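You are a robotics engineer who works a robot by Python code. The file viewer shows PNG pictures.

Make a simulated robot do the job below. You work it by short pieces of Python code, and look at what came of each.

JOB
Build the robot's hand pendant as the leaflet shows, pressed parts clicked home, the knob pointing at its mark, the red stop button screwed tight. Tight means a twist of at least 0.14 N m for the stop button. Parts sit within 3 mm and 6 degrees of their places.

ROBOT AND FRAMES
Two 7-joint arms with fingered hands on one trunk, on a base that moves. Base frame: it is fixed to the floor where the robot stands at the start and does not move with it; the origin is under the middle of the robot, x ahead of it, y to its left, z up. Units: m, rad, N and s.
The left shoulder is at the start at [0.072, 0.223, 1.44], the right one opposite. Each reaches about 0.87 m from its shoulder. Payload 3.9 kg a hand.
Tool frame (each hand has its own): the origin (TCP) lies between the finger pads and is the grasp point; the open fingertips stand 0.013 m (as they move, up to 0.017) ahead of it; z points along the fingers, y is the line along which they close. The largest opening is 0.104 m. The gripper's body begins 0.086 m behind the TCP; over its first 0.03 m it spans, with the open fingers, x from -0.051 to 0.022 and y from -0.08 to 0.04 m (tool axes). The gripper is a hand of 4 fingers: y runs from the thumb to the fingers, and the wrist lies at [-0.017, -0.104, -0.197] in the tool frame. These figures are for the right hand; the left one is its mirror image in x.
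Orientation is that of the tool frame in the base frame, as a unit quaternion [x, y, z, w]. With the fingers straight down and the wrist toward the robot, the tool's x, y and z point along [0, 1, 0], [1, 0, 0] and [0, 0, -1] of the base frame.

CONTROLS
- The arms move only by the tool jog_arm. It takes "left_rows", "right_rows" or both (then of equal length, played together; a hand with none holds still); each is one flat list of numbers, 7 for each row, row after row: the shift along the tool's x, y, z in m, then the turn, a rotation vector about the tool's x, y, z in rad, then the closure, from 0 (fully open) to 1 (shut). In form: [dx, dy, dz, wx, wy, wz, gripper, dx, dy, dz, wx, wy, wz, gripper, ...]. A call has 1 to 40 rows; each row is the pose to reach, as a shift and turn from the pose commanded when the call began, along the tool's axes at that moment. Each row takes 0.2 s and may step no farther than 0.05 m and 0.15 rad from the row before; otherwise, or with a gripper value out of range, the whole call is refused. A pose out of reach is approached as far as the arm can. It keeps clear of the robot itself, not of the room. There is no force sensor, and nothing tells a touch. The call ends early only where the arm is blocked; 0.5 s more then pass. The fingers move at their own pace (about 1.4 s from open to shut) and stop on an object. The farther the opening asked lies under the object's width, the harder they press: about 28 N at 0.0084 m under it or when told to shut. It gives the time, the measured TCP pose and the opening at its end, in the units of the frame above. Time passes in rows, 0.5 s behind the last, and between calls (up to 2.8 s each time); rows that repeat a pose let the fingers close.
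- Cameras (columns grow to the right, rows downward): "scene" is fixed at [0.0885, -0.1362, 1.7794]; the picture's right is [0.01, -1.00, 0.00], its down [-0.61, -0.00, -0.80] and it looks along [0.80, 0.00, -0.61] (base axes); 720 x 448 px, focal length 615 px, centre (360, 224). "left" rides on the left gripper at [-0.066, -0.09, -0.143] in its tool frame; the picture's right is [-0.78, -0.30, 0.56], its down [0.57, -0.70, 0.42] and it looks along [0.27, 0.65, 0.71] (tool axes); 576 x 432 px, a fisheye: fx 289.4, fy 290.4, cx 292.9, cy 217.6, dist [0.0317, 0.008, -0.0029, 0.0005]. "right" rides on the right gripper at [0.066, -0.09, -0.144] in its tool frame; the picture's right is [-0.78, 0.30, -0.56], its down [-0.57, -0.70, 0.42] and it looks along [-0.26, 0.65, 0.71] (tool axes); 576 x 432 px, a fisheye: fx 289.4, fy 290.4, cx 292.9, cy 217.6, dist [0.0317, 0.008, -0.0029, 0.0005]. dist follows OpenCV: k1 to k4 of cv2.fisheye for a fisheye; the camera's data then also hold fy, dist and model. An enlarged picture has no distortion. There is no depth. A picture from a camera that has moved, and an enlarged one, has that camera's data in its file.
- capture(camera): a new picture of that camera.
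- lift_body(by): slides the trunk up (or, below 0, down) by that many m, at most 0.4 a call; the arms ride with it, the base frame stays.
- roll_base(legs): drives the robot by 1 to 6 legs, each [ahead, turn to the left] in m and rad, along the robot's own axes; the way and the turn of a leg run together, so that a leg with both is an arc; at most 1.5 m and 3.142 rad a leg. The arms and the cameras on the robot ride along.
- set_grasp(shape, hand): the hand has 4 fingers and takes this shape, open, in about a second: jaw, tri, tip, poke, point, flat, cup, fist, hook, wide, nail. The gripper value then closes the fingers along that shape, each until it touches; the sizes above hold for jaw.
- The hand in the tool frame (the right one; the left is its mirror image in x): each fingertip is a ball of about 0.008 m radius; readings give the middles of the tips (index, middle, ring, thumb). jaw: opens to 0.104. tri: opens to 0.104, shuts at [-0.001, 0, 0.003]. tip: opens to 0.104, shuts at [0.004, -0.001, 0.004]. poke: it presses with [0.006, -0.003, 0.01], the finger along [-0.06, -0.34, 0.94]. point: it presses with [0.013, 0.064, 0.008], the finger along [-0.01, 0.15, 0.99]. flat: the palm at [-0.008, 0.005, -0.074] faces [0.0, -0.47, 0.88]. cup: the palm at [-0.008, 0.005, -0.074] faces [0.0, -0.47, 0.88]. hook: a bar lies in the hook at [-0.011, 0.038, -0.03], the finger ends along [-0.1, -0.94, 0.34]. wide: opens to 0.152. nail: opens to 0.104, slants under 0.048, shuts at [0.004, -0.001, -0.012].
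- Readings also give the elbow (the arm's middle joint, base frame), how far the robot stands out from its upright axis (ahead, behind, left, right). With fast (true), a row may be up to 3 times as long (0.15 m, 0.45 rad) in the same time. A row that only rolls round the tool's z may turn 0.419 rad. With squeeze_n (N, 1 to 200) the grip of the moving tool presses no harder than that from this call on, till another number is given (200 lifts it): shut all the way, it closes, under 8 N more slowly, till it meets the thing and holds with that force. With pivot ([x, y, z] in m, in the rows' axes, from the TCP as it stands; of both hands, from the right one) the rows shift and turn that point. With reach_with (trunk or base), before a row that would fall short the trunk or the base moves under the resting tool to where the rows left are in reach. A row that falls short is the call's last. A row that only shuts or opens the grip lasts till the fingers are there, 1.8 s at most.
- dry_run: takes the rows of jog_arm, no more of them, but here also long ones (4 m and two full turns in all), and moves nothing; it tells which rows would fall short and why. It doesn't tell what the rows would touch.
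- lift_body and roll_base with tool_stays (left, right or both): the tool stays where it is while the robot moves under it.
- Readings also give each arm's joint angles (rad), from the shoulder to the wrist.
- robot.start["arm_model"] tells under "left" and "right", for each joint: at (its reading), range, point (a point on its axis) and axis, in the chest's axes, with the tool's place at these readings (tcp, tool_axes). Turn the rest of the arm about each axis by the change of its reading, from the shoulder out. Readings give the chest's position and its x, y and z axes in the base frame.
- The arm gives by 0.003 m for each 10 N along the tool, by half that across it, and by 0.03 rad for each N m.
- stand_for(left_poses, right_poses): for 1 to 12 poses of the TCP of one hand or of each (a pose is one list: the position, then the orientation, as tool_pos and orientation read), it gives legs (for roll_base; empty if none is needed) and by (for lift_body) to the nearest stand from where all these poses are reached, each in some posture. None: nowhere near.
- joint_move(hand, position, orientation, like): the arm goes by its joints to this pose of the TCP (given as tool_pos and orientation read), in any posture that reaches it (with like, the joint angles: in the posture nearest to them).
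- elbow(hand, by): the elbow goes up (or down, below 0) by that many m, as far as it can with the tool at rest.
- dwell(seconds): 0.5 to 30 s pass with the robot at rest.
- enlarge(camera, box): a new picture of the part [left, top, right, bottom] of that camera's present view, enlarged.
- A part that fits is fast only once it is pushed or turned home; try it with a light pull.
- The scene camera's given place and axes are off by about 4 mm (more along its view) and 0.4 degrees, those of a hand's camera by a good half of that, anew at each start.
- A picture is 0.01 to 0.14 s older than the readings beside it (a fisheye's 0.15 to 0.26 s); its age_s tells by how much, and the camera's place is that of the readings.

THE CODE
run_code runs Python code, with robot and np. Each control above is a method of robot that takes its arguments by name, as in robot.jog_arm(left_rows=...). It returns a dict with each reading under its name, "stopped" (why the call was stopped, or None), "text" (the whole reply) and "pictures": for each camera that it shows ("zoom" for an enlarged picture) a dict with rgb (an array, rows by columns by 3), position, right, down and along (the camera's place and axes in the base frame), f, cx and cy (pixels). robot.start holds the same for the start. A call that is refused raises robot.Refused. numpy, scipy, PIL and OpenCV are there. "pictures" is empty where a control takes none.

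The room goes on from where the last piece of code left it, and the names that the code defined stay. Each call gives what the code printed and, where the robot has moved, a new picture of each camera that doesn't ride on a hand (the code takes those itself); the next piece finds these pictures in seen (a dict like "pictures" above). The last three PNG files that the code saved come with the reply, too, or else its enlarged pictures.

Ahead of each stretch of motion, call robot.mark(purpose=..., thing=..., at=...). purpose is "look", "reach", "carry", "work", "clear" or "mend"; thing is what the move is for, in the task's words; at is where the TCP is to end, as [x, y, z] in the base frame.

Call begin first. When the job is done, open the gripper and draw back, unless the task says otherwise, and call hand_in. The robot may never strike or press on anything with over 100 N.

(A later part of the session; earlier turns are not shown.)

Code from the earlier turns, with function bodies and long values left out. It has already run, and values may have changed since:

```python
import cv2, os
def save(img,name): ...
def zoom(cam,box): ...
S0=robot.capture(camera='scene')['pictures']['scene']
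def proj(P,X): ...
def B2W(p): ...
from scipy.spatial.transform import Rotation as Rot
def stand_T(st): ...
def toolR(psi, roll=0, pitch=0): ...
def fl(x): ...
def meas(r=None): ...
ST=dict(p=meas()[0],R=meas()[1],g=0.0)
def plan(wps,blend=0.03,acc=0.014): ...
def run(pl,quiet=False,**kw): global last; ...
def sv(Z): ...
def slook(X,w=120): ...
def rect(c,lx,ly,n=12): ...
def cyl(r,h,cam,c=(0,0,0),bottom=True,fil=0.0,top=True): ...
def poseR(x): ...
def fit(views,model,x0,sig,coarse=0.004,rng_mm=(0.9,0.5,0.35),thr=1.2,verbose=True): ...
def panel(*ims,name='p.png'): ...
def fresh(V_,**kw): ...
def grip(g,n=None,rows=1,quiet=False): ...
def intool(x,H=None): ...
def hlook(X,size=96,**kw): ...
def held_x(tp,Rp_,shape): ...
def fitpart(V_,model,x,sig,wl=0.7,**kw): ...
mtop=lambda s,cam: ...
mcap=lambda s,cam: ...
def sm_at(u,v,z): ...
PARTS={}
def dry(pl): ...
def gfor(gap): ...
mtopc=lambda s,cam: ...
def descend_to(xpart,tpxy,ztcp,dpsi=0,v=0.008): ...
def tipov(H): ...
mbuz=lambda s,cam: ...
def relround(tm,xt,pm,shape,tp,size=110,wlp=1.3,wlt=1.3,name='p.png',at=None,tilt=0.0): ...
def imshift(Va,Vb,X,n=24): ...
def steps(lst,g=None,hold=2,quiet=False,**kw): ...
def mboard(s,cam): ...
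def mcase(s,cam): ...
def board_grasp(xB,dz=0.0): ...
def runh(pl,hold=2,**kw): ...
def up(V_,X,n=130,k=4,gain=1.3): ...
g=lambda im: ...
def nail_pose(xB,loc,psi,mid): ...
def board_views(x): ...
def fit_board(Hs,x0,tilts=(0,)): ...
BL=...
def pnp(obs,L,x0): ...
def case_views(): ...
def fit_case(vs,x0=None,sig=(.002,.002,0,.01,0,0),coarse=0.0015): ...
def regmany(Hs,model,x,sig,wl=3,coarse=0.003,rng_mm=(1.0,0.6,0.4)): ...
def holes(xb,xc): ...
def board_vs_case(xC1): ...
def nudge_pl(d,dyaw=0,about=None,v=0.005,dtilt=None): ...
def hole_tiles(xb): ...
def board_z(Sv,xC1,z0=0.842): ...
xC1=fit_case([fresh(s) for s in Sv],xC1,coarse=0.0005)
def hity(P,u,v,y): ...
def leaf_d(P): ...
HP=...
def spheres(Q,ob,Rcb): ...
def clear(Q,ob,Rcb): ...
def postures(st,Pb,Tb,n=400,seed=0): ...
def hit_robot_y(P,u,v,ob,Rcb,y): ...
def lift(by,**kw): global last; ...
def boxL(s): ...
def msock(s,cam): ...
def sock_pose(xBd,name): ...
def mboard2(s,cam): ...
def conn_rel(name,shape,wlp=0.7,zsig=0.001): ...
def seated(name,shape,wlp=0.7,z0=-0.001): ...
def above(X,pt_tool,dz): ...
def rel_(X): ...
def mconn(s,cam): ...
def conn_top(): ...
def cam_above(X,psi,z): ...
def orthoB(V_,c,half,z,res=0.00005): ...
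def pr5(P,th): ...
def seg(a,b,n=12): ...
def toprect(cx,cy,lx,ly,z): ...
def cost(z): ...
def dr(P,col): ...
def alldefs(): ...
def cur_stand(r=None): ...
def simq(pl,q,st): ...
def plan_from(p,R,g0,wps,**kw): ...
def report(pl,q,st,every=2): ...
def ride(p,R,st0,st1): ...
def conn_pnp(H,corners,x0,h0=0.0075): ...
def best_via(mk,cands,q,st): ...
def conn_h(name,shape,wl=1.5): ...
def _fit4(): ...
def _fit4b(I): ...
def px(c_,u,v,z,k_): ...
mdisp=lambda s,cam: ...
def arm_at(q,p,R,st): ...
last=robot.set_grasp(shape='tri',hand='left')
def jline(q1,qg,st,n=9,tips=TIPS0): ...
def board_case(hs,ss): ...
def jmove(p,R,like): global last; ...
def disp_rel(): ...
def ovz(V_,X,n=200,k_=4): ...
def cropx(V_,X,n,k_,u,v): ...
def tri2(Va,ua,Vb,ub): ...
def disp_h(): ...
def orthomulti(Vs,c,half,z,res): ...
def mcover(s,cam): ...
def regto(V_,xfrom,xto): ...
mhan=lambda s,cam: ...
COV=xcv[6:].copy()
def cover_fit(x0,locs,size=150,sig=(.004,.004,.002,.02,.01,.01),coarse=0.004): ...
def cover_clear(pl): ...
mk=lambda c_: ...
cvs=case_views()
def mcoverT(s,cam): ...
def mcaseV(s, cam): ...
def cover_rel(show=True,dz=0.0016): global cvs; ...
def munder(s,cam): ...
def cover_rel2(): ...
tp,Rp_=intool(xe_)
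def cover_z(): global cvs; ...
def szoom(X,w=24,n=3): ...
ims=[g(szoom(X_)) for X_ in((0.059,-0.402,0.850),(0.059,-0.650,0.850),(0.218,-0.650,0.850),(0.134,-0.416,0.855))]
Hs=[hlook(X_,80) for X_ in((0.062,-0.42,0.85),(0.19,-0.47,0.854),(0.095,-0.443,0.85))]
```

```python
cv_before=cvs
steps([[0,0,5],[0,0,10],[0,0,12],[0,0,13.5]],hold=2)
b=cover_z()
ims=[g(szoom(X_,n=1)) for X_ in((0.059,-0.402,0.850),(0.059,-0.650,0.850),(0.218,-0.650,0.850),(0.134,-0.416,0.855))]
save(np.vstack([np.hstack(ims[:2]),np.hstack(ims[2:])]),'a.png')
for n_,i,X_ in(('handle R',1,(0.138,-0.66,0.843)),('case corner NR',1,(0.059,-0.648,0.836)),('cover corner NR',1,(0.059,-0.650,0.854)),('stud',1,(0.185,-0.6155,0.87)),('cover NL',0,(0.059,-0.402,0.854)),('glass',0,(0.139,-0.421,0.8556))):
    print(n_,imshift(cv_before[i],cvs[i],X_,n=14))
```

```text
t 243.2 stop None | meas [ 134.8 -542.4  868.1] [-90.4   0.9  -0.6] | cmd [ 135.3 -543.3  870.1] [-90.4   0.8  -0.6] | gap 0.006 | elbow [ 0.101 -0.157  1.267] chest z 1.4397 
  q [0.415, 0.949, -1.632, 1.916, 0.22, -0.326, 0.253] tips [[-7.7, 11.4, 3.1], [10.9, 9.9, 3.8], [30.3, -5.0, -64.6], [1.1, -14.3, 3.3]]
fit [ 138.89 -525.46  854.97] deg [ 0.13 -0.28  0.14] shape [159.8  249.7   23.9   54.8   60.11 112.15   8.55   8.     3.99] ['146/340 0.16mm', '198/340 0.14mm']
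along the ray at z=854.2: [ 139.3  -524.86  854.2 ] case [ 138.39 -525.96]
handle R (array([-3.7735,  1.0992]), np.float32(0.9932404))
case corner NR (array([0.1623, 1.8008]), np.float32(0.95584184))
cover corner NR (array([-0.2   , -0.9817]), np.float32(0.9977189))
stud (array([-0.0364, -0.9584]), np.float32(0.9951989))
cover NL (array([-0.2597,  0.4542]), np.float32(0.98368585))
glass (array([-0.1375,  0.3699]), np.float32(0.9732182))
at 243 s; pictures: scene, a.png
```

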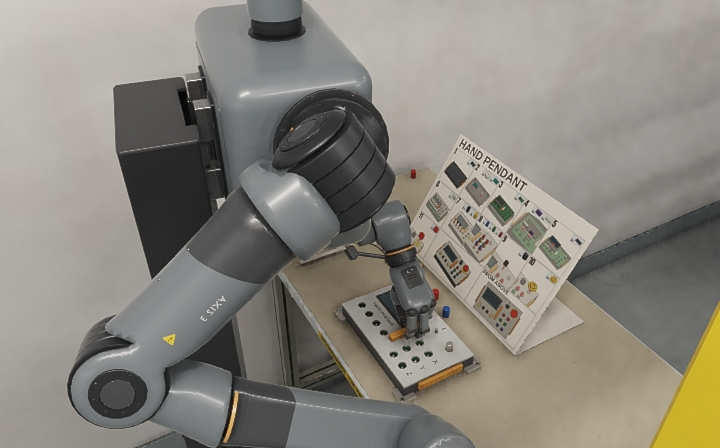

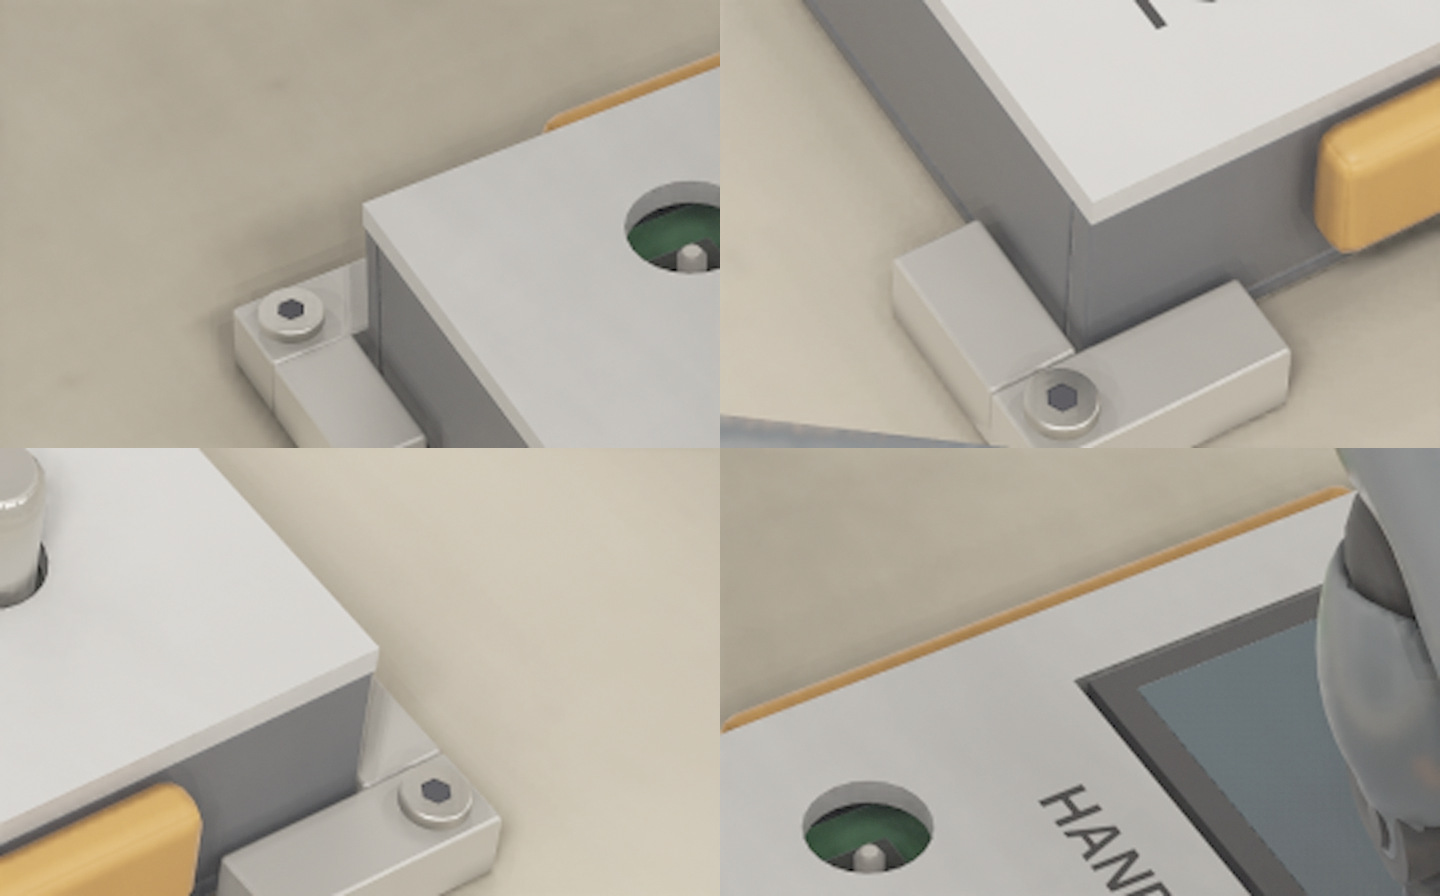

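```python
q1=np.array(last['left_joint angles']); st0=cur_stand(); o_,R_=stand_T(st0)
def hand_clear(p,R):
    S_=p+HP[:,:3]@R.T; return (leaf_d(S_)-HP[:,3]).min(),(0.055-S_[:,1]-HP[:,3]).min()
for n_ in('yel2','grn1','red2','blu1','blk2','blk1','yel1','red1','knob'):
    p=PARTS[n_][:3]+[0.002,0,0.0215]; print(n_,(p*1000).round(0))
    for psi in(-90,-60,-30,0,20,40,60):
        Q,c=postures(st0,p,toolR(psi),n=120)
        print('   ',psi,np.round(hand_clear(p,toolR(psi)),3),len(Q),(c[0].round(3),Q[0].round(2)) if len(Q) else '')
```

```text
yel2 [ 278. -365.  844.]
    -90 [0.006 0.285] 92 (np.float64(0.006), array([ 1.13,  0.91, -2.25,  1.32, -2.78, -0.46, -2.46]))
    -60 [-0.006  0.322] 91 (np.float64(-0.006), array([ 0.81,  1.14, -1.79,  1.5 , -2.78, -0.1 , -2.35]))
    -30 [-0.006  0.339] 91 (np.float64(-0.006), array([ 0.13,  1.11, -0.96,  1.64, -2.78,  0.3 , -2.4 ]))
    0 [0.001 0.368] 66 (np.float64(0.001), array([ 0.66,  1.07, -1.96,  1.7 , -0.38, -0.86,  2.39]))
    20 [0.    0.358] 65 (np.float64(0.0), array([ 1.25,  0.61, -2.4 ,  1.67, -2.78,  1.03, -0.36]))
    40 [0.002 0.352] 70 (np.float64(0.003), array([ 0.83,  0.87, -1.77,  1.65, -2.78,  1.25, -0.69]))
    60 [0.008 0.354] 83 (np.float64(0.008), array([ 0.55,  0.84, -1.35,  1.57, -2.78,  1.45, -0.73]))
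grn1 [ 230. -356.  844.]
    -90 [0.048 0.276] 89 (np.float64(0.048), array([ 1.07,  1.01, -2.21,  1.46, -2.78, -0.38, -2.57]))
    -60 [0.036 0.313] 93 (np.float64(0.036), array([ 0.62,  1.23, -1.64,  1.62, -2.78, -0.05, -2.48]))
    -30 [0.035 0.331] 93 (np.float64(0.035), array([-0.14,  1.08, -0.74,  1.72, -2.78,  0.3 , -2.57]))
    0 [0.043 0.359] 71 (np.float64(0.043), array([-0.6 , -0.32,  0.01,  1.8 , -0.12, -0.58, -0.17]))
    20 [0.042 0.349] 62 (np.float64(0.042), array([-0.62, -0.32, -0.06,  1.69, -0.68, -0.54,  0.64]))
    40 [0.044 0.344] 68 (np.float64(0.045), array([ 0.91,  0.84, -1.97,  1.74, -2.78,  1.29, -0.49]))
    60 [0.049 0.345] 95 (np.float64(0.05), array([ 0.57,  0.88, -1.49,  1.69, -2.78,  1.47, -0.58]))
red2 [ 264. -456.  844.]
    -90 [0.02  0.376] 93 (np.float64(0.02), array([ 1.16,  0.79, -2.19,  1.41, -2.78, -0.26, -2.38]))
    -60 [0.008 0.413] 109 (np.float64(0.008), array([ 0.78,  1.01, -1.69,  1.58, -2.78,  0.12, -2.35]))
    -30 [0.008 0.43 ] 87 (np.float64(0.008), array([-0.31,  0.46, -0.31,  1.63, -2.65,  0.56,  2.94]))
    0 [0.015 0.459] 67 (np.float64(0.015), array([ 0.43,  0.88, -1.65,  1.7 , -0.3 , -1.02,  2.08]))
    20 [0.014 0.449] 73 (np.float64(0.014), array([ 1.04,  0.62, -2.03,  1.64, -2.78,  1.21, -0.67]))
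    40 [0.016 0.443] 84 (np.float64(0.017), array([ 0.78,  0.66, -1.66,  1.57, -2.78,  1.41, -0.73]))
    60 [0.022 0.445] 87 (np.float64(0.022), array([ 0.61,  0.6 , -1.38,  1.47, -2.78,  1.58, -0.67]))
blu1 [ 254. -512.  844.]
    -90 [0.03  0.432] 96 (np.float64(0.03), array([ 1.18,  0.69, -2.15,  1.43, -2.78, -0.16, -2.32]))
    -60 [0.018 0.469] 105 (np.float64(0.018), array([ 0.76,  0.9 , -1.64,  1.59, -2.78,  0.25, -2.35]))
    -30 [0.017 0.486] 72 (np.float64(0.017), array([ 0.7 ,  0.85, -1.92,  1.65, -0.42, -0.73,  2.01]))
    0 [0.025 0.515] 70 (np.float64(0.025), array([ 1.4 ,  0.14, -2.49,  1.59, -2.65,  1.  , -0.36]))
    20 [0.024 0.505] 82 (np.float64(0.024), array([ 0.97,  0.52, -1.89,  1.58, -2.78,  1.3 , -0.76]))
    40 [0.026 0.499] 87 (np.float64(0.026), array([ 0.77,  0.51, -1.61,  1.49, -2.78,  1.49, -0.74]))
    60 [0.031 0.501] 88 (np.float64(0.032), array([ 0.64,  0.44, -1.39,  1.37, -2.78,  1.64, -0.65]))
blk2 [388. -26. 844.]
    -90 [ 0.171 -0.054] 0 
    -60 [ 0.172 -0.017] 0 
    -30 [0.185 0.   ] 0 
    0 [0.151 0.029] 99 (np.float64(0.014), array([ 0.59,  1.11, -1.64,  0.65, -2.78, -0.31, -1.56]))
    20 [0.116 0.019] 94 (np.float64(0.019), array([ 0.8 ,  1.13, -2.01,  1.  ,  2.8 ,  0.21, -0.35]))
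    40 [0.091 0.013] 93 (np.float64(0.013), array([ 1.01,  0.93, -2.49,  0.91, -2.76,  0.25, -0.36]))
    60 [0.077 0.015] 82 (np.float64(0.015), array([ 0.99,  0.93, -2.49,  0.79, -1.82,  0.3 , -1.01]))
blk1 [ 99. -15. 844.]
    -90 [ 0.251 -0.065] 91 (np.float64(-0.085), array([ 0.22,  1.27, -1.96,  0.84,  0.39,  1.12,  0.01]))
    -60 [ 0.262 -0.028] 92 (np.float64(-0.079), array([-0.48,  1.02, -0.42,  0.77, -0.53,  1.04,  0.64]))
    -30 [ 0.265 -0.011] 88 (np.float64(-0.047), array([-0.63,  0.62,  0.32,  0.92, -1.14,  0.94,  1.13]))
    0 [0.271 0.018] 76 (np.float64(0.003), array([ 0.15, -0.01,  1.72,  1.46,  0.51, -1.4 , -1.58]))
    20 [0.282 0.007] 77 (np.float64(0.007), array([ 0.53,  1.34, -2.49,  1.3 , -1.03, -0.9 , -2.68]))
    40 [0.281 0.002] 81 (np.float64(0.002), array([-0.67,  1.29, -0.74,  1.41, -0.91, -0.49,  2.94]))
    60 [0.25  0.003] 62 (np.float64(0.003), array([ 0.62,  1.36, -2.49,  1.56, -0.36, -0.82, -2.71]))
yel1 [ 31. -15. 844.]
    -90 [ 0.298 -0.065] 90 (np.float64(-0.084), array([-0.16,  1.32, -1.45,  0.91,  0.1 ,  1.06,  0.01]))
    -60 [ 0.304 -0.028] 83 (np.float64(-0.079), array([-0.64,  0.8 ,  0.06,  0.78, -0.97,  1.17,  0.65]))
    -30 [ 0.311 -0.011] 86 (np.float64(-0.046), array([-0.84,  1.02, -0.03,  1.24,  2.58, -0.67, -2.  ]))
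    0 [0.315 0.018] 73 (np.float64(0.003), array([-0.05, -0.06,  1.63,  1.5 ,  0.7 , -1.41, -1.57]))
    20 [0.323 0.008] 71 (np.float64(0.008), array([ 0.39,  1.31, -2.49,  1.31, -1.02, -1.04, -2.68]))
    40 [0.335 0.003] 80 (np.float64(0.003), array([-0.96,  1.03, -0.34,  1.38, -1.25, -0.36,  2.94]))
    60 [0.303 0.004] 67 (np.float64(0.004), array([-0.91,  0.23,  0.53,  1.58, -2.78,  0.44, -2.52]))
red1 [489. -16. 844.]
    -90 [ 0.204 -0.064] 0 
    -60 [ 0.212 -0.027] 0 
    -30 [ 0.194 -0.01 ] 0 
    0 [0.139 0.019] 0 
    20 [0.114 0.008] 0 
    40 [0.095 0.003] 0 
    60 [0.099 0.004] 0 
knob [340. -19. 844.]
    -90 [ 0.178 -0.061] 0 
    -60 [ 0.177 -0.024] 0 
    -30 [ 0.187 -0.007] 78 (np.float64(-0.044), array([ 0.25,  0.81, -0.76,  0.11, -0.39,  0.93,  1.1 ]))
    0 [0.18  0.022] 89 (np.float64(0.006), array([ 0.71,  0.35,  2.02,  0.88, -0.16, -1.03, -1.6 ]))
    20 [0.144 0.011] 97 (np.float64(0.011), array([ 0.63,  1.27, -1.78,  1.16,  2.8 ,  0.25, -0.53]))
    40 [0.114 0.006] 92 (np.float64(0.006), array([ 0.53,  1.28, -1.88,  1.11, -0.3 , -0.35,  2.94]))
    60 [0.098 0.007] 72 (np.float64(0.008), array([-0.07,  0.97, -0.29,  1.08, -2.78,  0.75, -1.72]))
at 243 s; pictures: none, as the robot has not moved
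```

```python
robot.mark(purpose='clear',thing='cover',at=fl(B2W(ST['p']+[0,0,0.02])))
p0=ST['p'].copy(); R0_=ST['R']
run([(p0+[0,0,-0.0025],R0_,1),(p0+[0,0,-0.0025],R0_,gfor(0.019))],quiet=True)
GC=gfor(0.027); CAP=[0.0077,0.0231]; ZTR=0.8213   # bench top by the robot's readings
def cap_hover(name,psi,off=(0.0015,0,0),roll=0,pitch=0,dz=0.024):
    R=toolR(psi,roll,pitch); X=PARTS[name][:3]+off; X[2]=ZTR+0.0185
    return X-R@np.array([0.0012,0.0,0.004])+[0,0,dz],R
ph,Rh=cap_hover('yel2',-90); print(ph)
robot.mark(purpose='reach',thing='yellow cap',at=fl(B2W(ph-[0,0,0.024])))
pl=plan([(ST['p']+[0,0,0.032],toolR(-90),GC,0.025),((0.245,-0.385,0.893),Rh,GC,0.04),(ph,Rh,GC,0.02)])
q1=np.array(last['left_joint angles']); report(pl,q1,st0,0)
runh(pl)
def cap_look(name,size=120,wl=1.3,show=True):
    x0=PARTS[name].copy(); x0[2]=ZTR
    H=hlook(x0[:3]+[0,0,0.012],size)
    x=fitpart(H,mcap,x0,[.005,.005,0],wl=wl,coarse=0.006,rng_mm=(1.2,0.6,0.4))
    xf=fitpart(fresh(H),mcap,x,[.005,.005,.004],wl=wl,coarse=0,rng_mm=(0.6,0.4))
    print('in tool',(intool(np.r_[x[:2],ZTR+0.0185,0,0,0])[0]*1000).round(1))
    if show: panel(H)
    return x,H
xk,Hk_=cap_look('yel2',show=False)
S=slook(PARTS['yel2'][:3]+[0,0,0.04],120); panel(Hk_,g(S['rgb']))
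```

```text
[ 0.2767 -0.3649  0.8678]
rows 10 min leaf 0.019 wall 0.113 margin 0.30 maxerr 0.0000 maxdq 0.16 end [ 1.03  1.11 -2.27  1.62  0.62  0.33  0.2 ]
t 247.3 stop None | meas [ 275.9 -365.2  866.7] [-89.8   0.   -0.3] | cmd [ 276.7 -364.9  867.8] [-90.   0.   0.] | gap 0.0274 | elbow [ 0.186 -0.161  1.382] chest z 1.4398 
  q [1.004, 1.119, -2.236, 1.611, 0.579, 0.333, 0.23] tips [[-9.3, 20.6, 3.7], [11.1, 21.4, 3.7], [29.8, -6.9, -52.9], [0.2, -23.2, 3.8]]
fit [ 276.94 -362.89  821.3 ] deg [0. 0. 0.] shape [ 7.75 23.21] ['38/50 0.09mm']
fit [ 276.48 -362.23  822.52] deg [0. 0. 0.] shape [ 7.75 23.21] ['39/50 0.07mm']
in tool [ 1.1 -2.4 26.9]
at 247 s; pictures: scene, p.png
```

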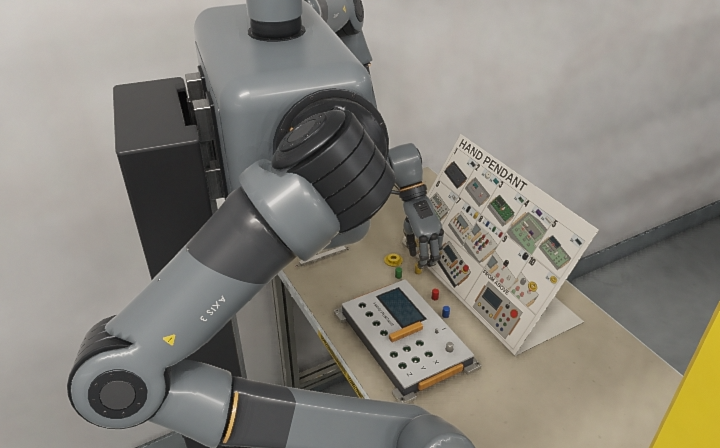

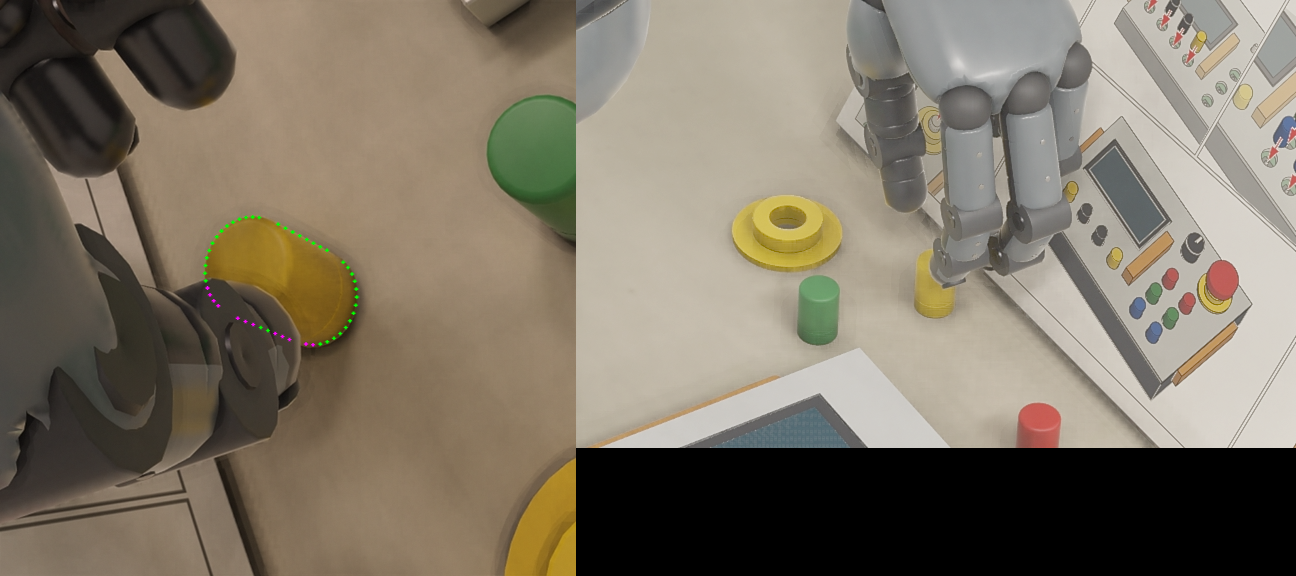

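```python
runh(descend_to(xk,(0.0011,0.0),ZTR+0.0225,v=0.007),hold=1)
p,R=meas(); H=hlook(xk[:3]+[0,0,0.012],100); x1=fitpart(H,mcap,xk,[.003,.003,0],wl=1.3,coarse=0.002); print('before closing',(intool(x1)[0]*1000).round(1))
grip(1.0,7)
H2=hlook(xk[:3]+[0,0,0.012],100); x2=fitpart(H2,mcap,x1,[.003,.003,0,0,.1,.1],wl=1.3,coarse=0.002,rng_mm=(1.5,0.8,0.4)); print('closed',(intool(x2)[0]*1000).round(1))
S=slook(PARTS['yel2'][:3]+[0,0,0.02],120); panel(H,H2,up(S,xk[:3]+[0,0,0.012],144,4,1.2))
```

```text
t 248.3 stop None | meas [ 276.4 -362.3  844.5] [-89.9   0.1  -0.1] | cmd [ 276.7 -362.6  844.9] [-90.   0.   0.] | gap 0.0274 | elbow [ 0.184 -0.17   1.361] chest z 1.4398 
  q [0.946, 1.061, -2.215, 1.518, 0.595, 0.363, 0.215] tips [[-9.3, 20.6, 3.7], [11.1, 21.4, 3.7], [29.8, -6.9, -52.9], [0.2, -23.2, 3.8]]
fit [ 276.6  -361.46  821.3 ] deg [0. 0. 0.] shape [ 7.75 23.21] ['34/50 0.05mm']
before closing [ 0.1 -0.9 23.2]
t 249.6 stop None | meas [ 276.5 -362.   844.7] [-89.8   0.1  -0.1] | cmd [ 276.7 -362.6  844.9] [-90.   0.   0.] | gap 0.0086 | elbow [ 0.184 -0.17   1.361] chest z 1.4398 
  q [0.946, 1.063, -2.215, 1.52, 0.595, 0.361, 0.215] tips [[-8.5, 10.2, 4.6], [10.7, 12.8, 4.6], [30.3, -7.0, -55.2], [0.2, -12.0, 2.8]]
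fit [ 277.55 -361.34  821.3 ] deg [ 0.   -0.61  0.12] shape [ 7.75 23.21] ['29/50 0.07mm']
closed [ 1.  -0.7 23.4]
at 250 s; pictures: scene, p.png
```

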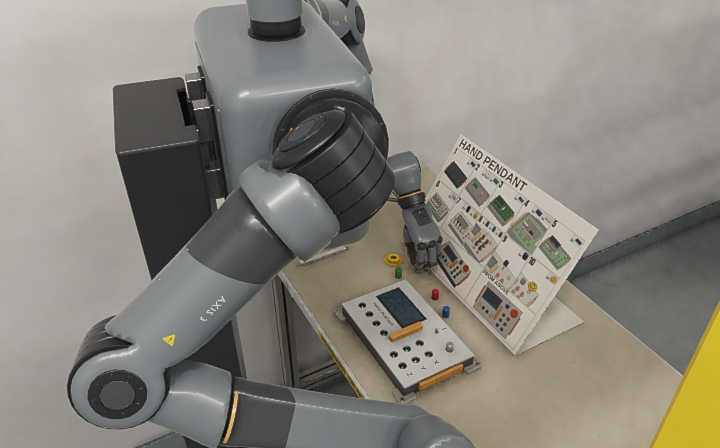

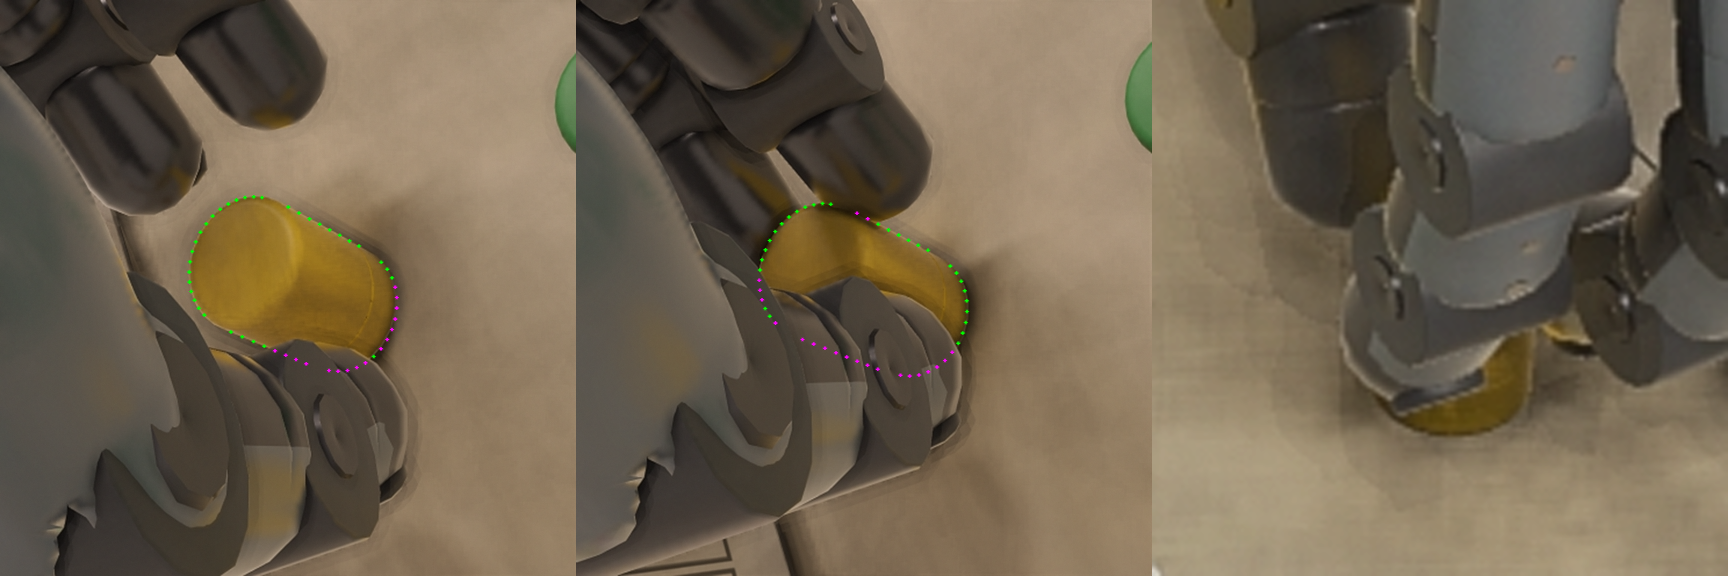

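```python
tp=np.array([0.001,-0.0007,0.0234])
xCv=np.r_[0.1390,-0.5254,0.8547,np.radians(0.13),0,0,COV]
OFF=np.array([0.0008,-0.0006,-0.0016])
def hole(n_): return xCv[:3]+poseR(xCv)@np.array([BL[n_][0]/1000,BL[n_][1]/1000,0])
def over(n_,psi,h=0.003,roll=0,pitch=0):
    R=toolR(psi,roll,pitch); return hole(n_)+OFF+[0,0,h]-R@tp,R
q1=np.array(last['left_joint angles'])
for psi in(-60,-30,10):
    pt,Rt=over('s1',psi)
    pl=plan([(ST['p']+[-0.01,0,0.05],ST['R'],1,0.025),(pt+[0.01,0.004,0.02],Rt,1,0.04),(pt,Rt,1,0.012)])
    Q=report(pl,q1,st0,0)
    for n_ in('blk2','blk1'):
        ph,Rh=cap_hover(n_,10)
        pl2=plan_from(pt,Rt,1,[(pt+[0,0.01,0.025],Rt,GC,0.03),((0.5*(pt[0]+ph[0])-0.02,-0.16,0.90),toolR(0),GC,0.045),(ph,Rh,GC,0.04)])
        print('   ',n_,end=' '); report(pl2,Q[-1],st0,0)
```

```text
rows 10 min leaf 0.016 wall 0.066 margin 0.32 maxerr 0.0000 maxdq 0.52 end [-0.53  0.98 -0.87  2.06 -0.04 -0.33  0.26]
    blk2 rows 17 min leaf 0.102 wall 0.011 margin 0.33 maxerr 0.0000 maxdq 0.14 end [-0.06  1.02 -0.53  1.13  0.77 -0.24  0.57]
    blk1 rows 15 min leaf 0.178 wall 0.001 margin 0.03 maxerr 0.0141 maxdq 0.14 end [-0.95  0.82 -0.05  1.54  0.26  0.03  0.71]
rows 15 min leaf 0.016 wall 0.067 margin 0.29 maxerr 0.0000 maxdq 0.39 end [-0.86  0.5  -0.6   2.01 -0.4  -0.4   0.47]
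    blk2 rows 15 min leaf 0.103 wall 0.011 margin 0.25 maxerr 0.0000 maxdq 0.14 end [-0.05  1.03 -0.55  1.13  0.76 -0.23  0.6 ]
    blk1 rows 13 min leaf 0.177 wall 0.003 margin 0.03 maxerr 0.0122 maxdq 0.10 end [-0.94  0.81 -0.05  1.52  0.14  0.05  0.82]
rows 20 min leaf 0.017 wall 0.069 margin 0.03 maxerr 0.0000 maxdq 0.37 end [-1.12 -0.19 -0.42  1.87 -1.07 -0.36  0.96]
    blk2 rows 15 min leaf 0.103 wall 0.011 margin 0.03 maxerr 0.0048 maxdq 0.20 end [-0.05  1.03 -0.55  1.13  0.76 -0.23  0.59]
    blk1 rows 13 min leaf 0.181 wall 0.007 margin 0.03 maxerr 0.0117 maxdq 0.14 end [-0.94  0.79 -0.04  1.47 -0.09  0.09  1.04]
at 250 s; pictures: none, as the robot has not moved
```

```python
pt,Rt=over('s1',-30)
mk=lambda c_:plan([(ST['p']+[-0.012,0,0.045],ST['R'],1,0.025),(c_[:3],toolR(c_[3]),1,0.035),(pt+[0.003,0.002,0.015],Rt,1,0.035),(pt,Rt,1,0.012)])
pl=best_via(mk,[(0.19,-0.39,0.895,-60),(0.21,-0.38,0.89,-45),(0.15,-0.40,0.895,-80),(0.19,-0.33,0.885,-60),(0.2,-0.43,0.895,-50),(0.16,-0.44,0.895,-60),(0.22,-0.36,0.885,-35)],q1,st0)
```

```text
(0.19, -0.39, 0.895, -60) rows 15 leaf 0.017 wall 0.067 maxdq 0.34 sum 7.98 margin 0.28 err 0.0000 [-0.87  0.49 -0.59  2.01 -0.39 -0.4   0.44]
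(0.21, -0.38, 0.89, -45) rows 16 leaf 0.017 wall 0.070 maxdq 0.32 sum 7.99 margin 0.28 err 0.0000 [-0.87  0.5  -0.6   2.01 -0.39 -0.4   0.45]
(0.15, -0.4, 0.895, -80) rows 17 leaf 0.017 wall 0.064 maxdq 0.31 sum 7.97 margin 0.28 err 0.0000 [-0.87  0.49 -0.59  2.01 -0.38 -0.4   0.43]
(0.19, -0.33, 0.885, -60) rows 15 leaf 0.017 wall 0.058 maxdq 0.36 sum 8.14 margin 0.23 err 0.0000 [-0.91  0.39 -0.54  2.03 -0.25 -0.42  0.2 ]
(0.2, -0.43, 0.895, -50) rows 15 leaf 0.017 wall 0.077 maxdq 0.32 sum 7.99 margin 0.31 err 0.0000 [-0.84  0.55 -0.62  2.   -0.46 -0.4   0.58]
(0.16, -0.44, 0.895, -60) rows 15 leaf 0.017 wall 0.074 maxdq 0.40 sum 7.88 margin 0.30 err 0.0000 [-0.85  0.53 -0.61  2.   -0.44 -0.4   0.54]
(0.22, -0.36, 0.885, -35) rows 18 leaf 0.017 wall 0.070 maxdq 0.31 sum 8.09 margin 0.28 err 0.0000 [-0.87  0.49 -0.59  2.01 -0.38 -0.4   0.43]
at 250 s; pictures: none, as the robot has not moved
```

```python
robot.mark(purpose='carry',thing='yellow cap',at=fl(B2W(pt-[0,0,0.012])))
pl=mk((0.2,-0.43,0.895,-50))
runh(pl,hold=2,squeeze_n=14)
def mcovH(s,cam):
    E=mcover(s,cam); return E+rect([-0.0076,-0.015,0.012],0.0745,0.0128,14)
def cap_rel(n_,wl=1.3,show=True,size=110,tilt=0.03):
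    xt=hole(n_); p,R=meas(); x0=np.r_[p+R@tp,0,0,0,CAP]
    Hs=[hlook(x0[:3]+[0,0,0.006],size),hlook(x0[:3]+R@np.array([-0.04,-0.01,0.0]),150)]
    Hr,T=regmany(Hs,mcover,xCv,(.003,.003,.0007,.004,.002,.002),wl=2.5,coarse=0.004,rng_mm=(1.0,0.6,0.4,0.3))
    S=regmany([slook(xt)],mcover,xCv,(.001,.001,0,.002,0,0),wl=2.5,coarse=0.001)[0][0]
    H=Hr[0]; x0=T(x0); x0[3:6]=0
    a=fitpart(H,mcap,x0,[.003,.003,0,0,tilt,tilt],wl=wl,coarse=0.003)
    b=fitpart(S,mcap,a,[.003,.003,0,0,0,0],wl=wl,coarse=0.0015,rng_mm=(0.8,0.5))
    da=a[:3]-H['position']; db=b[:3]-S['position']; da/=da[2]; db/=db[2]
    t=-((a-b)[:3]@(da-db))/((da-db)@(da-db))
    print('rel hand',((a[:3]-xt)*1000).round(2),'tilt',np.degrees(a[4:6]).round(1),'scene',((b[:3]-xt)*1000).round(2),'stereo',(((a[:3]+b[:3]+t*(da+db))/2-xt)*1000).round(2),'base',round(np.linalg.norm(da-db),2))
    if show: panel(H,ovz(S,x0[:3]+[0,0,0.008],160,5))
    return (a[:3]-xt)*1000,(b[:3]-xt)*1000
ra,rb=cap_rel('s1')
```

```text
t 253.4 stop None | meas [  96.  -428.2  880. ] [-29.9   0.3   0.2] | cmd [  95.7 -428.5  879.5] [-30.   0.   0.] | gap 0.0069 | elbow [-0.225 -0.195  1.264] chest z 1.4398 
  q [-0.833, 0.56, -0.63, 1.997, -0.478, -0.412, 0.602] tips [[-7.3, 9.0, 4.0], [11.6, 12.4, 4.0], [29.9, -5.0, -64.3], [0.3, -11.8, 1.6]]
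fit [ 138.28 -526.58  855.23] deg [0.01 0.02 0.26] shape [159.8  249.7   23.9   54.8   60.11 112.15   8.55   8.     3.99] ['32/340 0.12mm', '58/340 0.16mm']
fit [ 138.94 -525.83  854.7 ] deg [0.16 0.   0.  ] shape [159.8  249.7   23.9   54.8   60.11 112.15   8.55   8.     3.99] ['137/340 0.20mm']
fit [  97.01 -426.82  855.85] deg [ 0.   -0.42  3.03] shape [ 7.7 23.1] ['26/50 0.09mm']
fit [  97.01 -426.05  855.85] deg [ 0.   -0.42  3.03] shape [ 7.7 23.1] ['35/50 0.20mm']
rel hand [ 2.24 -0.12  1.15] tilt [-0.4  3. ] scene [2.24 0.65 1.15] stereo [ 1.7  -0.19  2.07] base 0.81
at 253 s; pictures: scene, p.png
```

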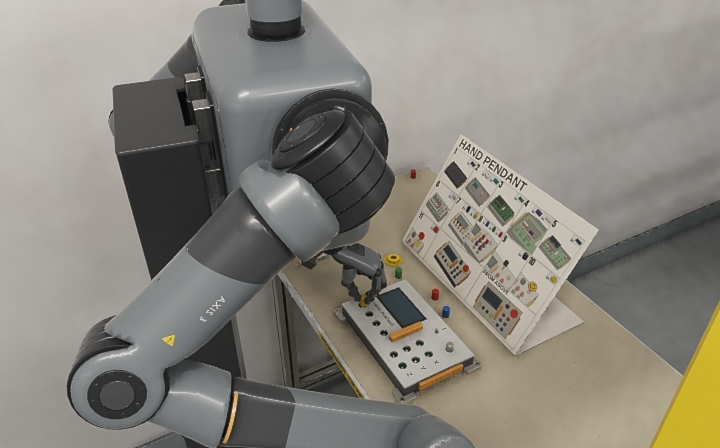

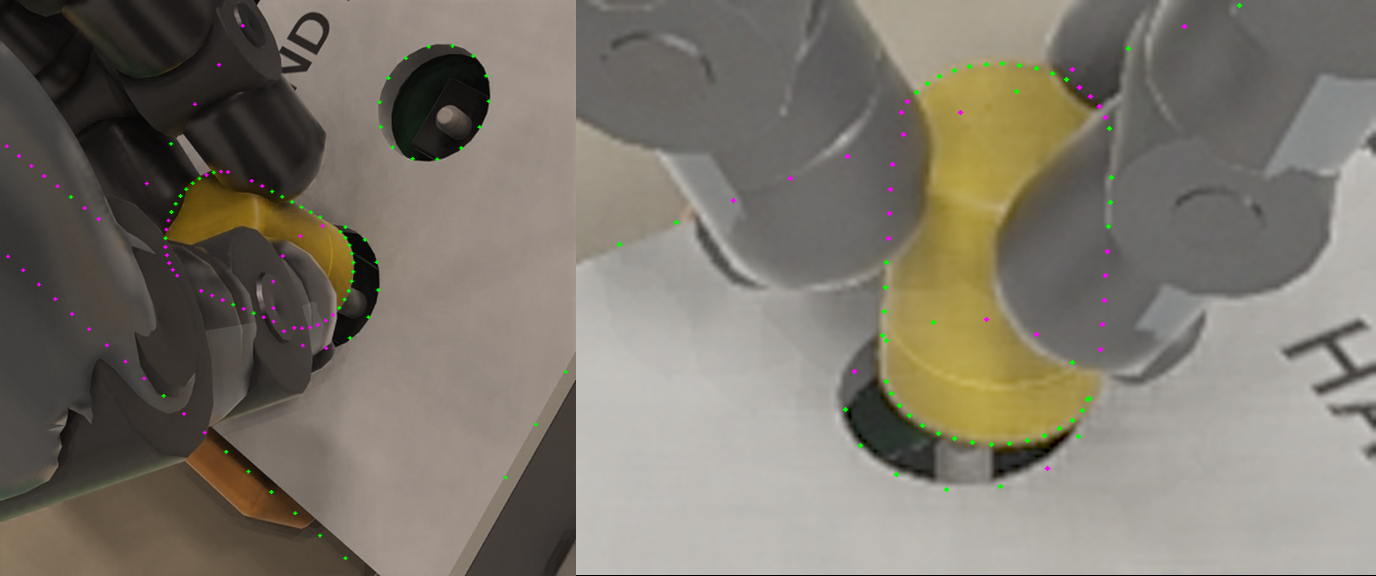

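```python
def insert_pl(dxy,dzs,dtilt=(0,0),about=None):
    about=tp if about is None else about
    p,R=ST['p'],ST['R']; Rr=Rot.from_rotvec(np.radians([dtilt[0],dtilt[1],0])).as_matrix(); c=p+R@about; base=c+Rr@(p-c)+np.r_[dxy,0]/1000
    return [(base+[0,0,dz/1000],Rr@R,ST['g']) for dz in dzs]
runh(insert_pl((-1.8,0.15),(-0.5,-1.5,-3.5,-6),dtilt=(0,-2)),hold=2)
ra,rb=cap_rel('s1')
```

```text
t 254.7 stop None | meas [  94.  -427.8  874.6] [-30.1   1.2  -1.9] | cmd [  93.1 -428.4  873.5] [-30.    1.   -1.7] | gap 0.0069 | elbow [-0.236 -0.214  1.264] chest z 1.4399 
  q [-0.871, 0.496, -0.595, 1.95, -0.553, -0.328, 0.597] tips [[-7.3, 9.0, 4.0], [11.6, 12.4, 4.0], [29.9, -5.0, -64.3], [0.3, -11.8, 1.6]]
fit [ 138.63 -526.22  855.38] deg [0.11 0.03 0.21] shape [159.8  249.7   23.9   54.8   60.11 112.15   8.55   8.     3.99] ['25/340 0.12mm', '56/340 0.15mm']
fit [ 138.92 -525.91  854.7 ] deg [0.13 0.   0.  ] shape [159.8  249.7   23.9   54.8   60.11 112.15   8.55   8.     3.99] ['132/340 0.19mm']
fit [  96.33 -426.42  850.32] deg [ 0.    0.31 -1.44] shape [ 7.7 23.1] ['21/50 0.08mm']
fit [  95.62 -425.85  850.32] deg [ 0.    0.31 -1.44] shape [ 7.7 23.1] ['19/50 0.28mm']
rel hand [ 1.55  0.28 -4.38] tilt [ 0.3 -1.4] scene [ 0.84  0.85 -4.38] stereo [ 0.64  0.12 -3.47] base 0.83
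at 255 s; pictures: scene, p.png
```

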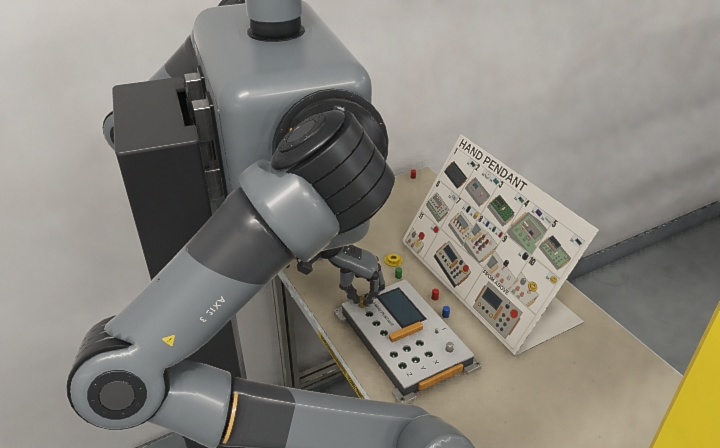

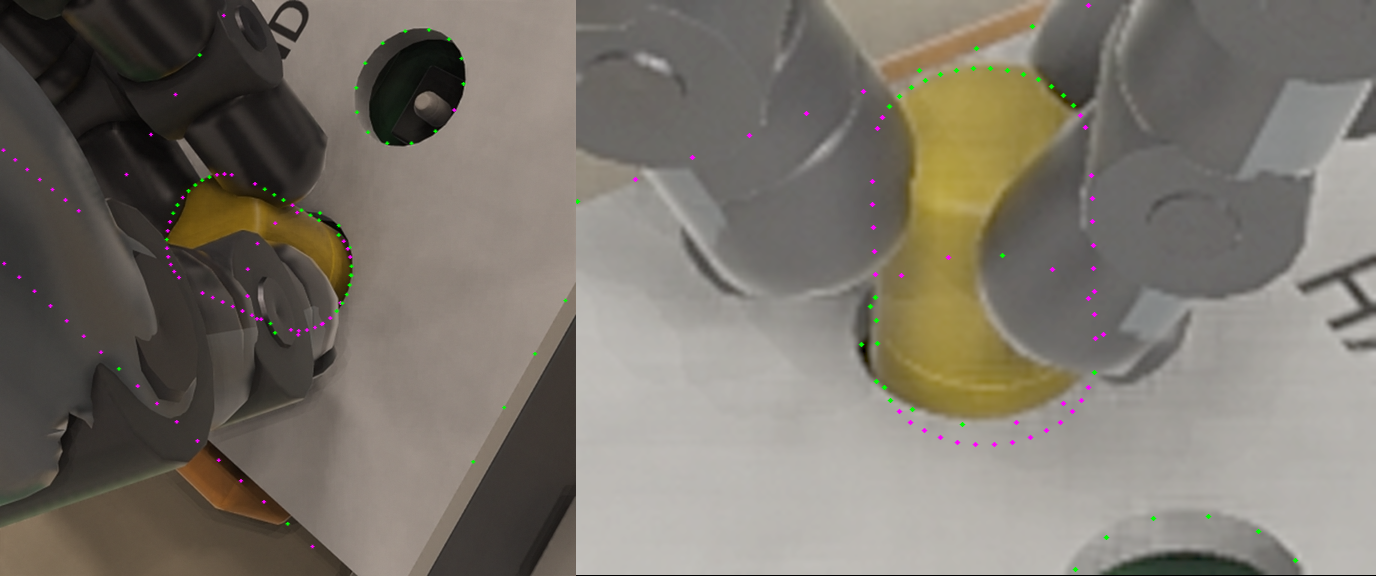

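```python
robot.mark(purpose='work',thing='yellow cap',at=fl(B2W(ST['p']-[0,0,0.005])))
runh(insert_pl((-0.4,0),(-2,-4.5,-7,-9.5)),hold=2)
mcapT=lambda s,cam:cyl(s[0],s[1],cam,fil=0.001,bottom=False)
def cap_h(n_,wl=1.3,show=True,z0=0.014):
    xt=hole(n_); S=regmany([slook(xt)],mcover,xCv,(.001,.001,0,.002,0,0),wl=2.5,coarse=0.001)[0][0]
    m=lambda s,cam:cyl(s[0],0.011,cam,c=(0,0,-0.011),fil=0.001,bottom=False)
    best=None
    for z in(z0-0.002,z0,z0+0.002):
        Q=fresh(S,wl=wl); x=fit([Q],m,np.r_[xt+[0,0,z],0,0,0,CAP],[.0002,.0002,.003,0,0,0,0,0],coarse=0,rng_mm=(1,0.6,0.4),verbose=False); n=Q['ov'][-1][1][:18].sum()
        if best is None or n>best[0]: best=(n,x,Q)
    n,x,Q=best; print(n_,'top over cover %.2f'%((x[2]-xt[2])*1000),((x[:2]-xt[:2])*1000).round(2),n)
    im=ovz(Q,xt+[0,0,0.008],160,5)
    if show: panel(im)
    return im
_=cap_h('s1')
```

```text
t 256.0 stop None | meas [  94.  -428.6  868.1] [-30.1   1.3  -2.1] | cmd [  92.7 -428.4  864. ] [-30.    1.   -1.7] | gap 0.0074 | elbow [-0.237 -0.219  1.262] chest z 1.4413 
  q [-0.864, 0.476, -0.59, 1.922, -0.56, -0.311, 0.595] tips [[-7.4, 7.8, 4.2], [11.1, 11.8, 3.0], [29.9, -5.0, -64.3], [0.3, -11.8, 1.6]]
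fit [ 139.08 -526.05  854.7 ] deg [0.09 0.   0.  ] shape [159.8  249.7   23.9   54.8   60.11 112.15   8.55   8.     3.99] ['131/340 0.18mm']
s1 top over cover 13.87 [-0.19  0.12] 11
at 256 s; pictures: scene, p.png
```

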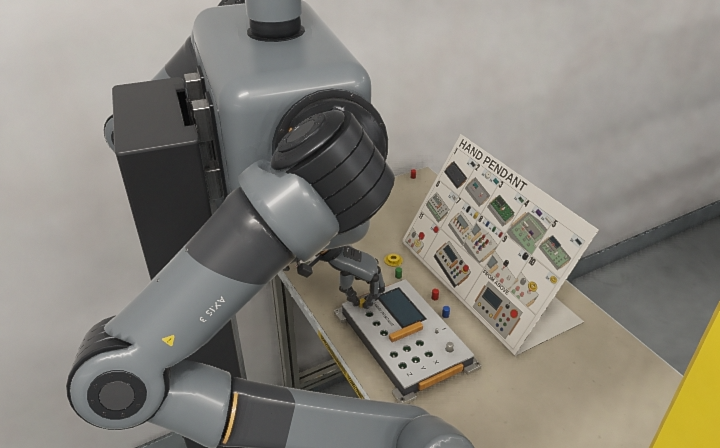

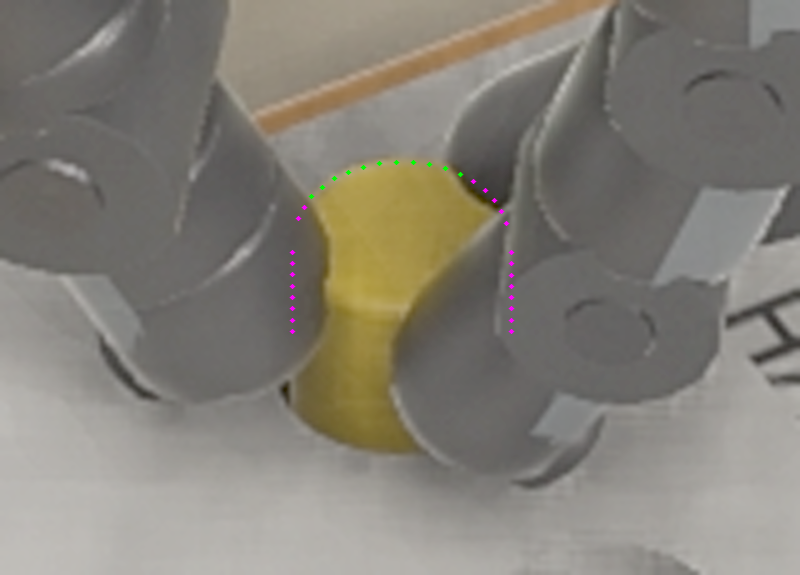

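```python
steps([[0.3,0,3],[0.6,0,5.5],[0.8,0,6.8]],hold=2)
_=cap_h('s1')
```

```text
t 257.1 stop None | meas [  93.5 -428.2  870. ] [-29.9   1.2  -1.8] | cmd [  93.5 -428.4  870.8] [-30.    1.   -1.7] | gap 0.0071 | elbow [-0.237 -0.216  1.259] chest z 1.4401 
  q [-0.867, 0.483, -0.593, 1.932, -0.555, -0.319, 0.593] tips [[-7.3, 8.6, 3.4], [11.0, 11.8, 3.8], [29.9, -5.0, -64.3], [0.3, -11.8, 1.6]]
fit [ 139.12 -525.93  854.7 ] deg [0.1 0.  0. ] shape [159.8  249.7   23.9   54.8   60.11 112.15   8.55   8.     3.99] ['134/340 0.19mm']
s1 top over cover 14.67 [-0.25  0.14] 12
at 257 s; pictures: scene, p.png
```

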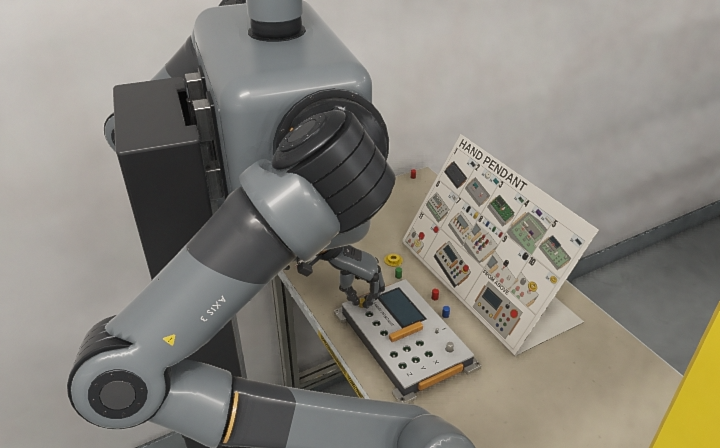

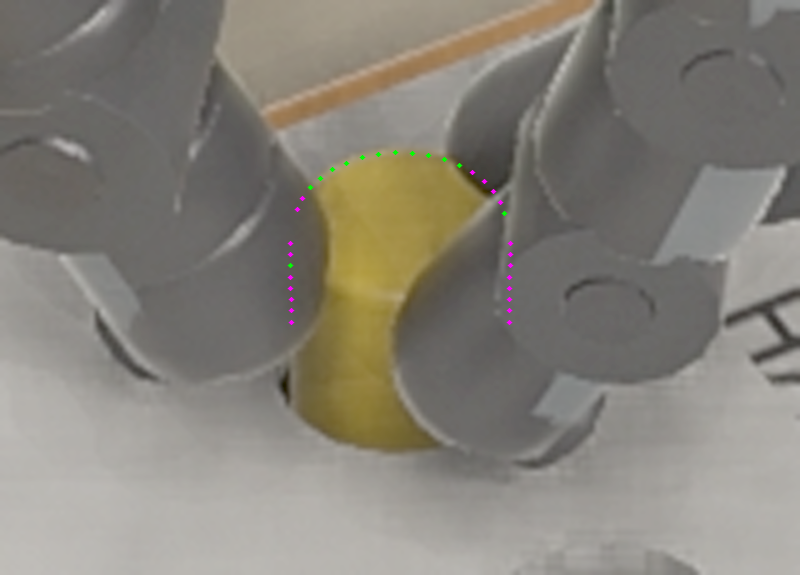

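```python
cvn=case_views()
for n_,X_ in(('cover NL',(0.059,-0.402,0.8547)),('s2 hole far edge',tuple(hole('s2')+[0.005,0.007,0])),('s2 stem',tuple(hole('s2')+[0,0,-0.005])),('s3 stem',tuple(hole('s3')+[0,0,-0.005])),('s4 stem',tuple(hole('s4')+[0,0,-0.005])),('text',(0.118,-0.49,0.8547))):
    print(n_,imshift(cv_before[0],cvn[0],X_,n=6 if 'stem' in n_ else 10))
save(np.hstack([ovz(fresh(v),hole('s2')+[0,-0.012,0],110,7) for v in(cv_before[0],cvn[0])]),'a.png')
```

```text
cover NL (array([0.6523, 0.8407]), np.float32(0.9808361))
s2 hole far edge (array([4.8166, 2.056 ]), np.float32(0.9132783))
s2 stem (array([ 1.9589, -0.5107]), np.float32(0.9478523))
s3 stem (array([ 2.0462, -0.7327]), np.float32(0.9634818))
s4 stem (array([ 2.2211, -0.4781]), np.float32(0.95249456))
text (array([1.0959, 0.6923]), np.float32(0.966413))
at 257 s; pictures: a.png
```

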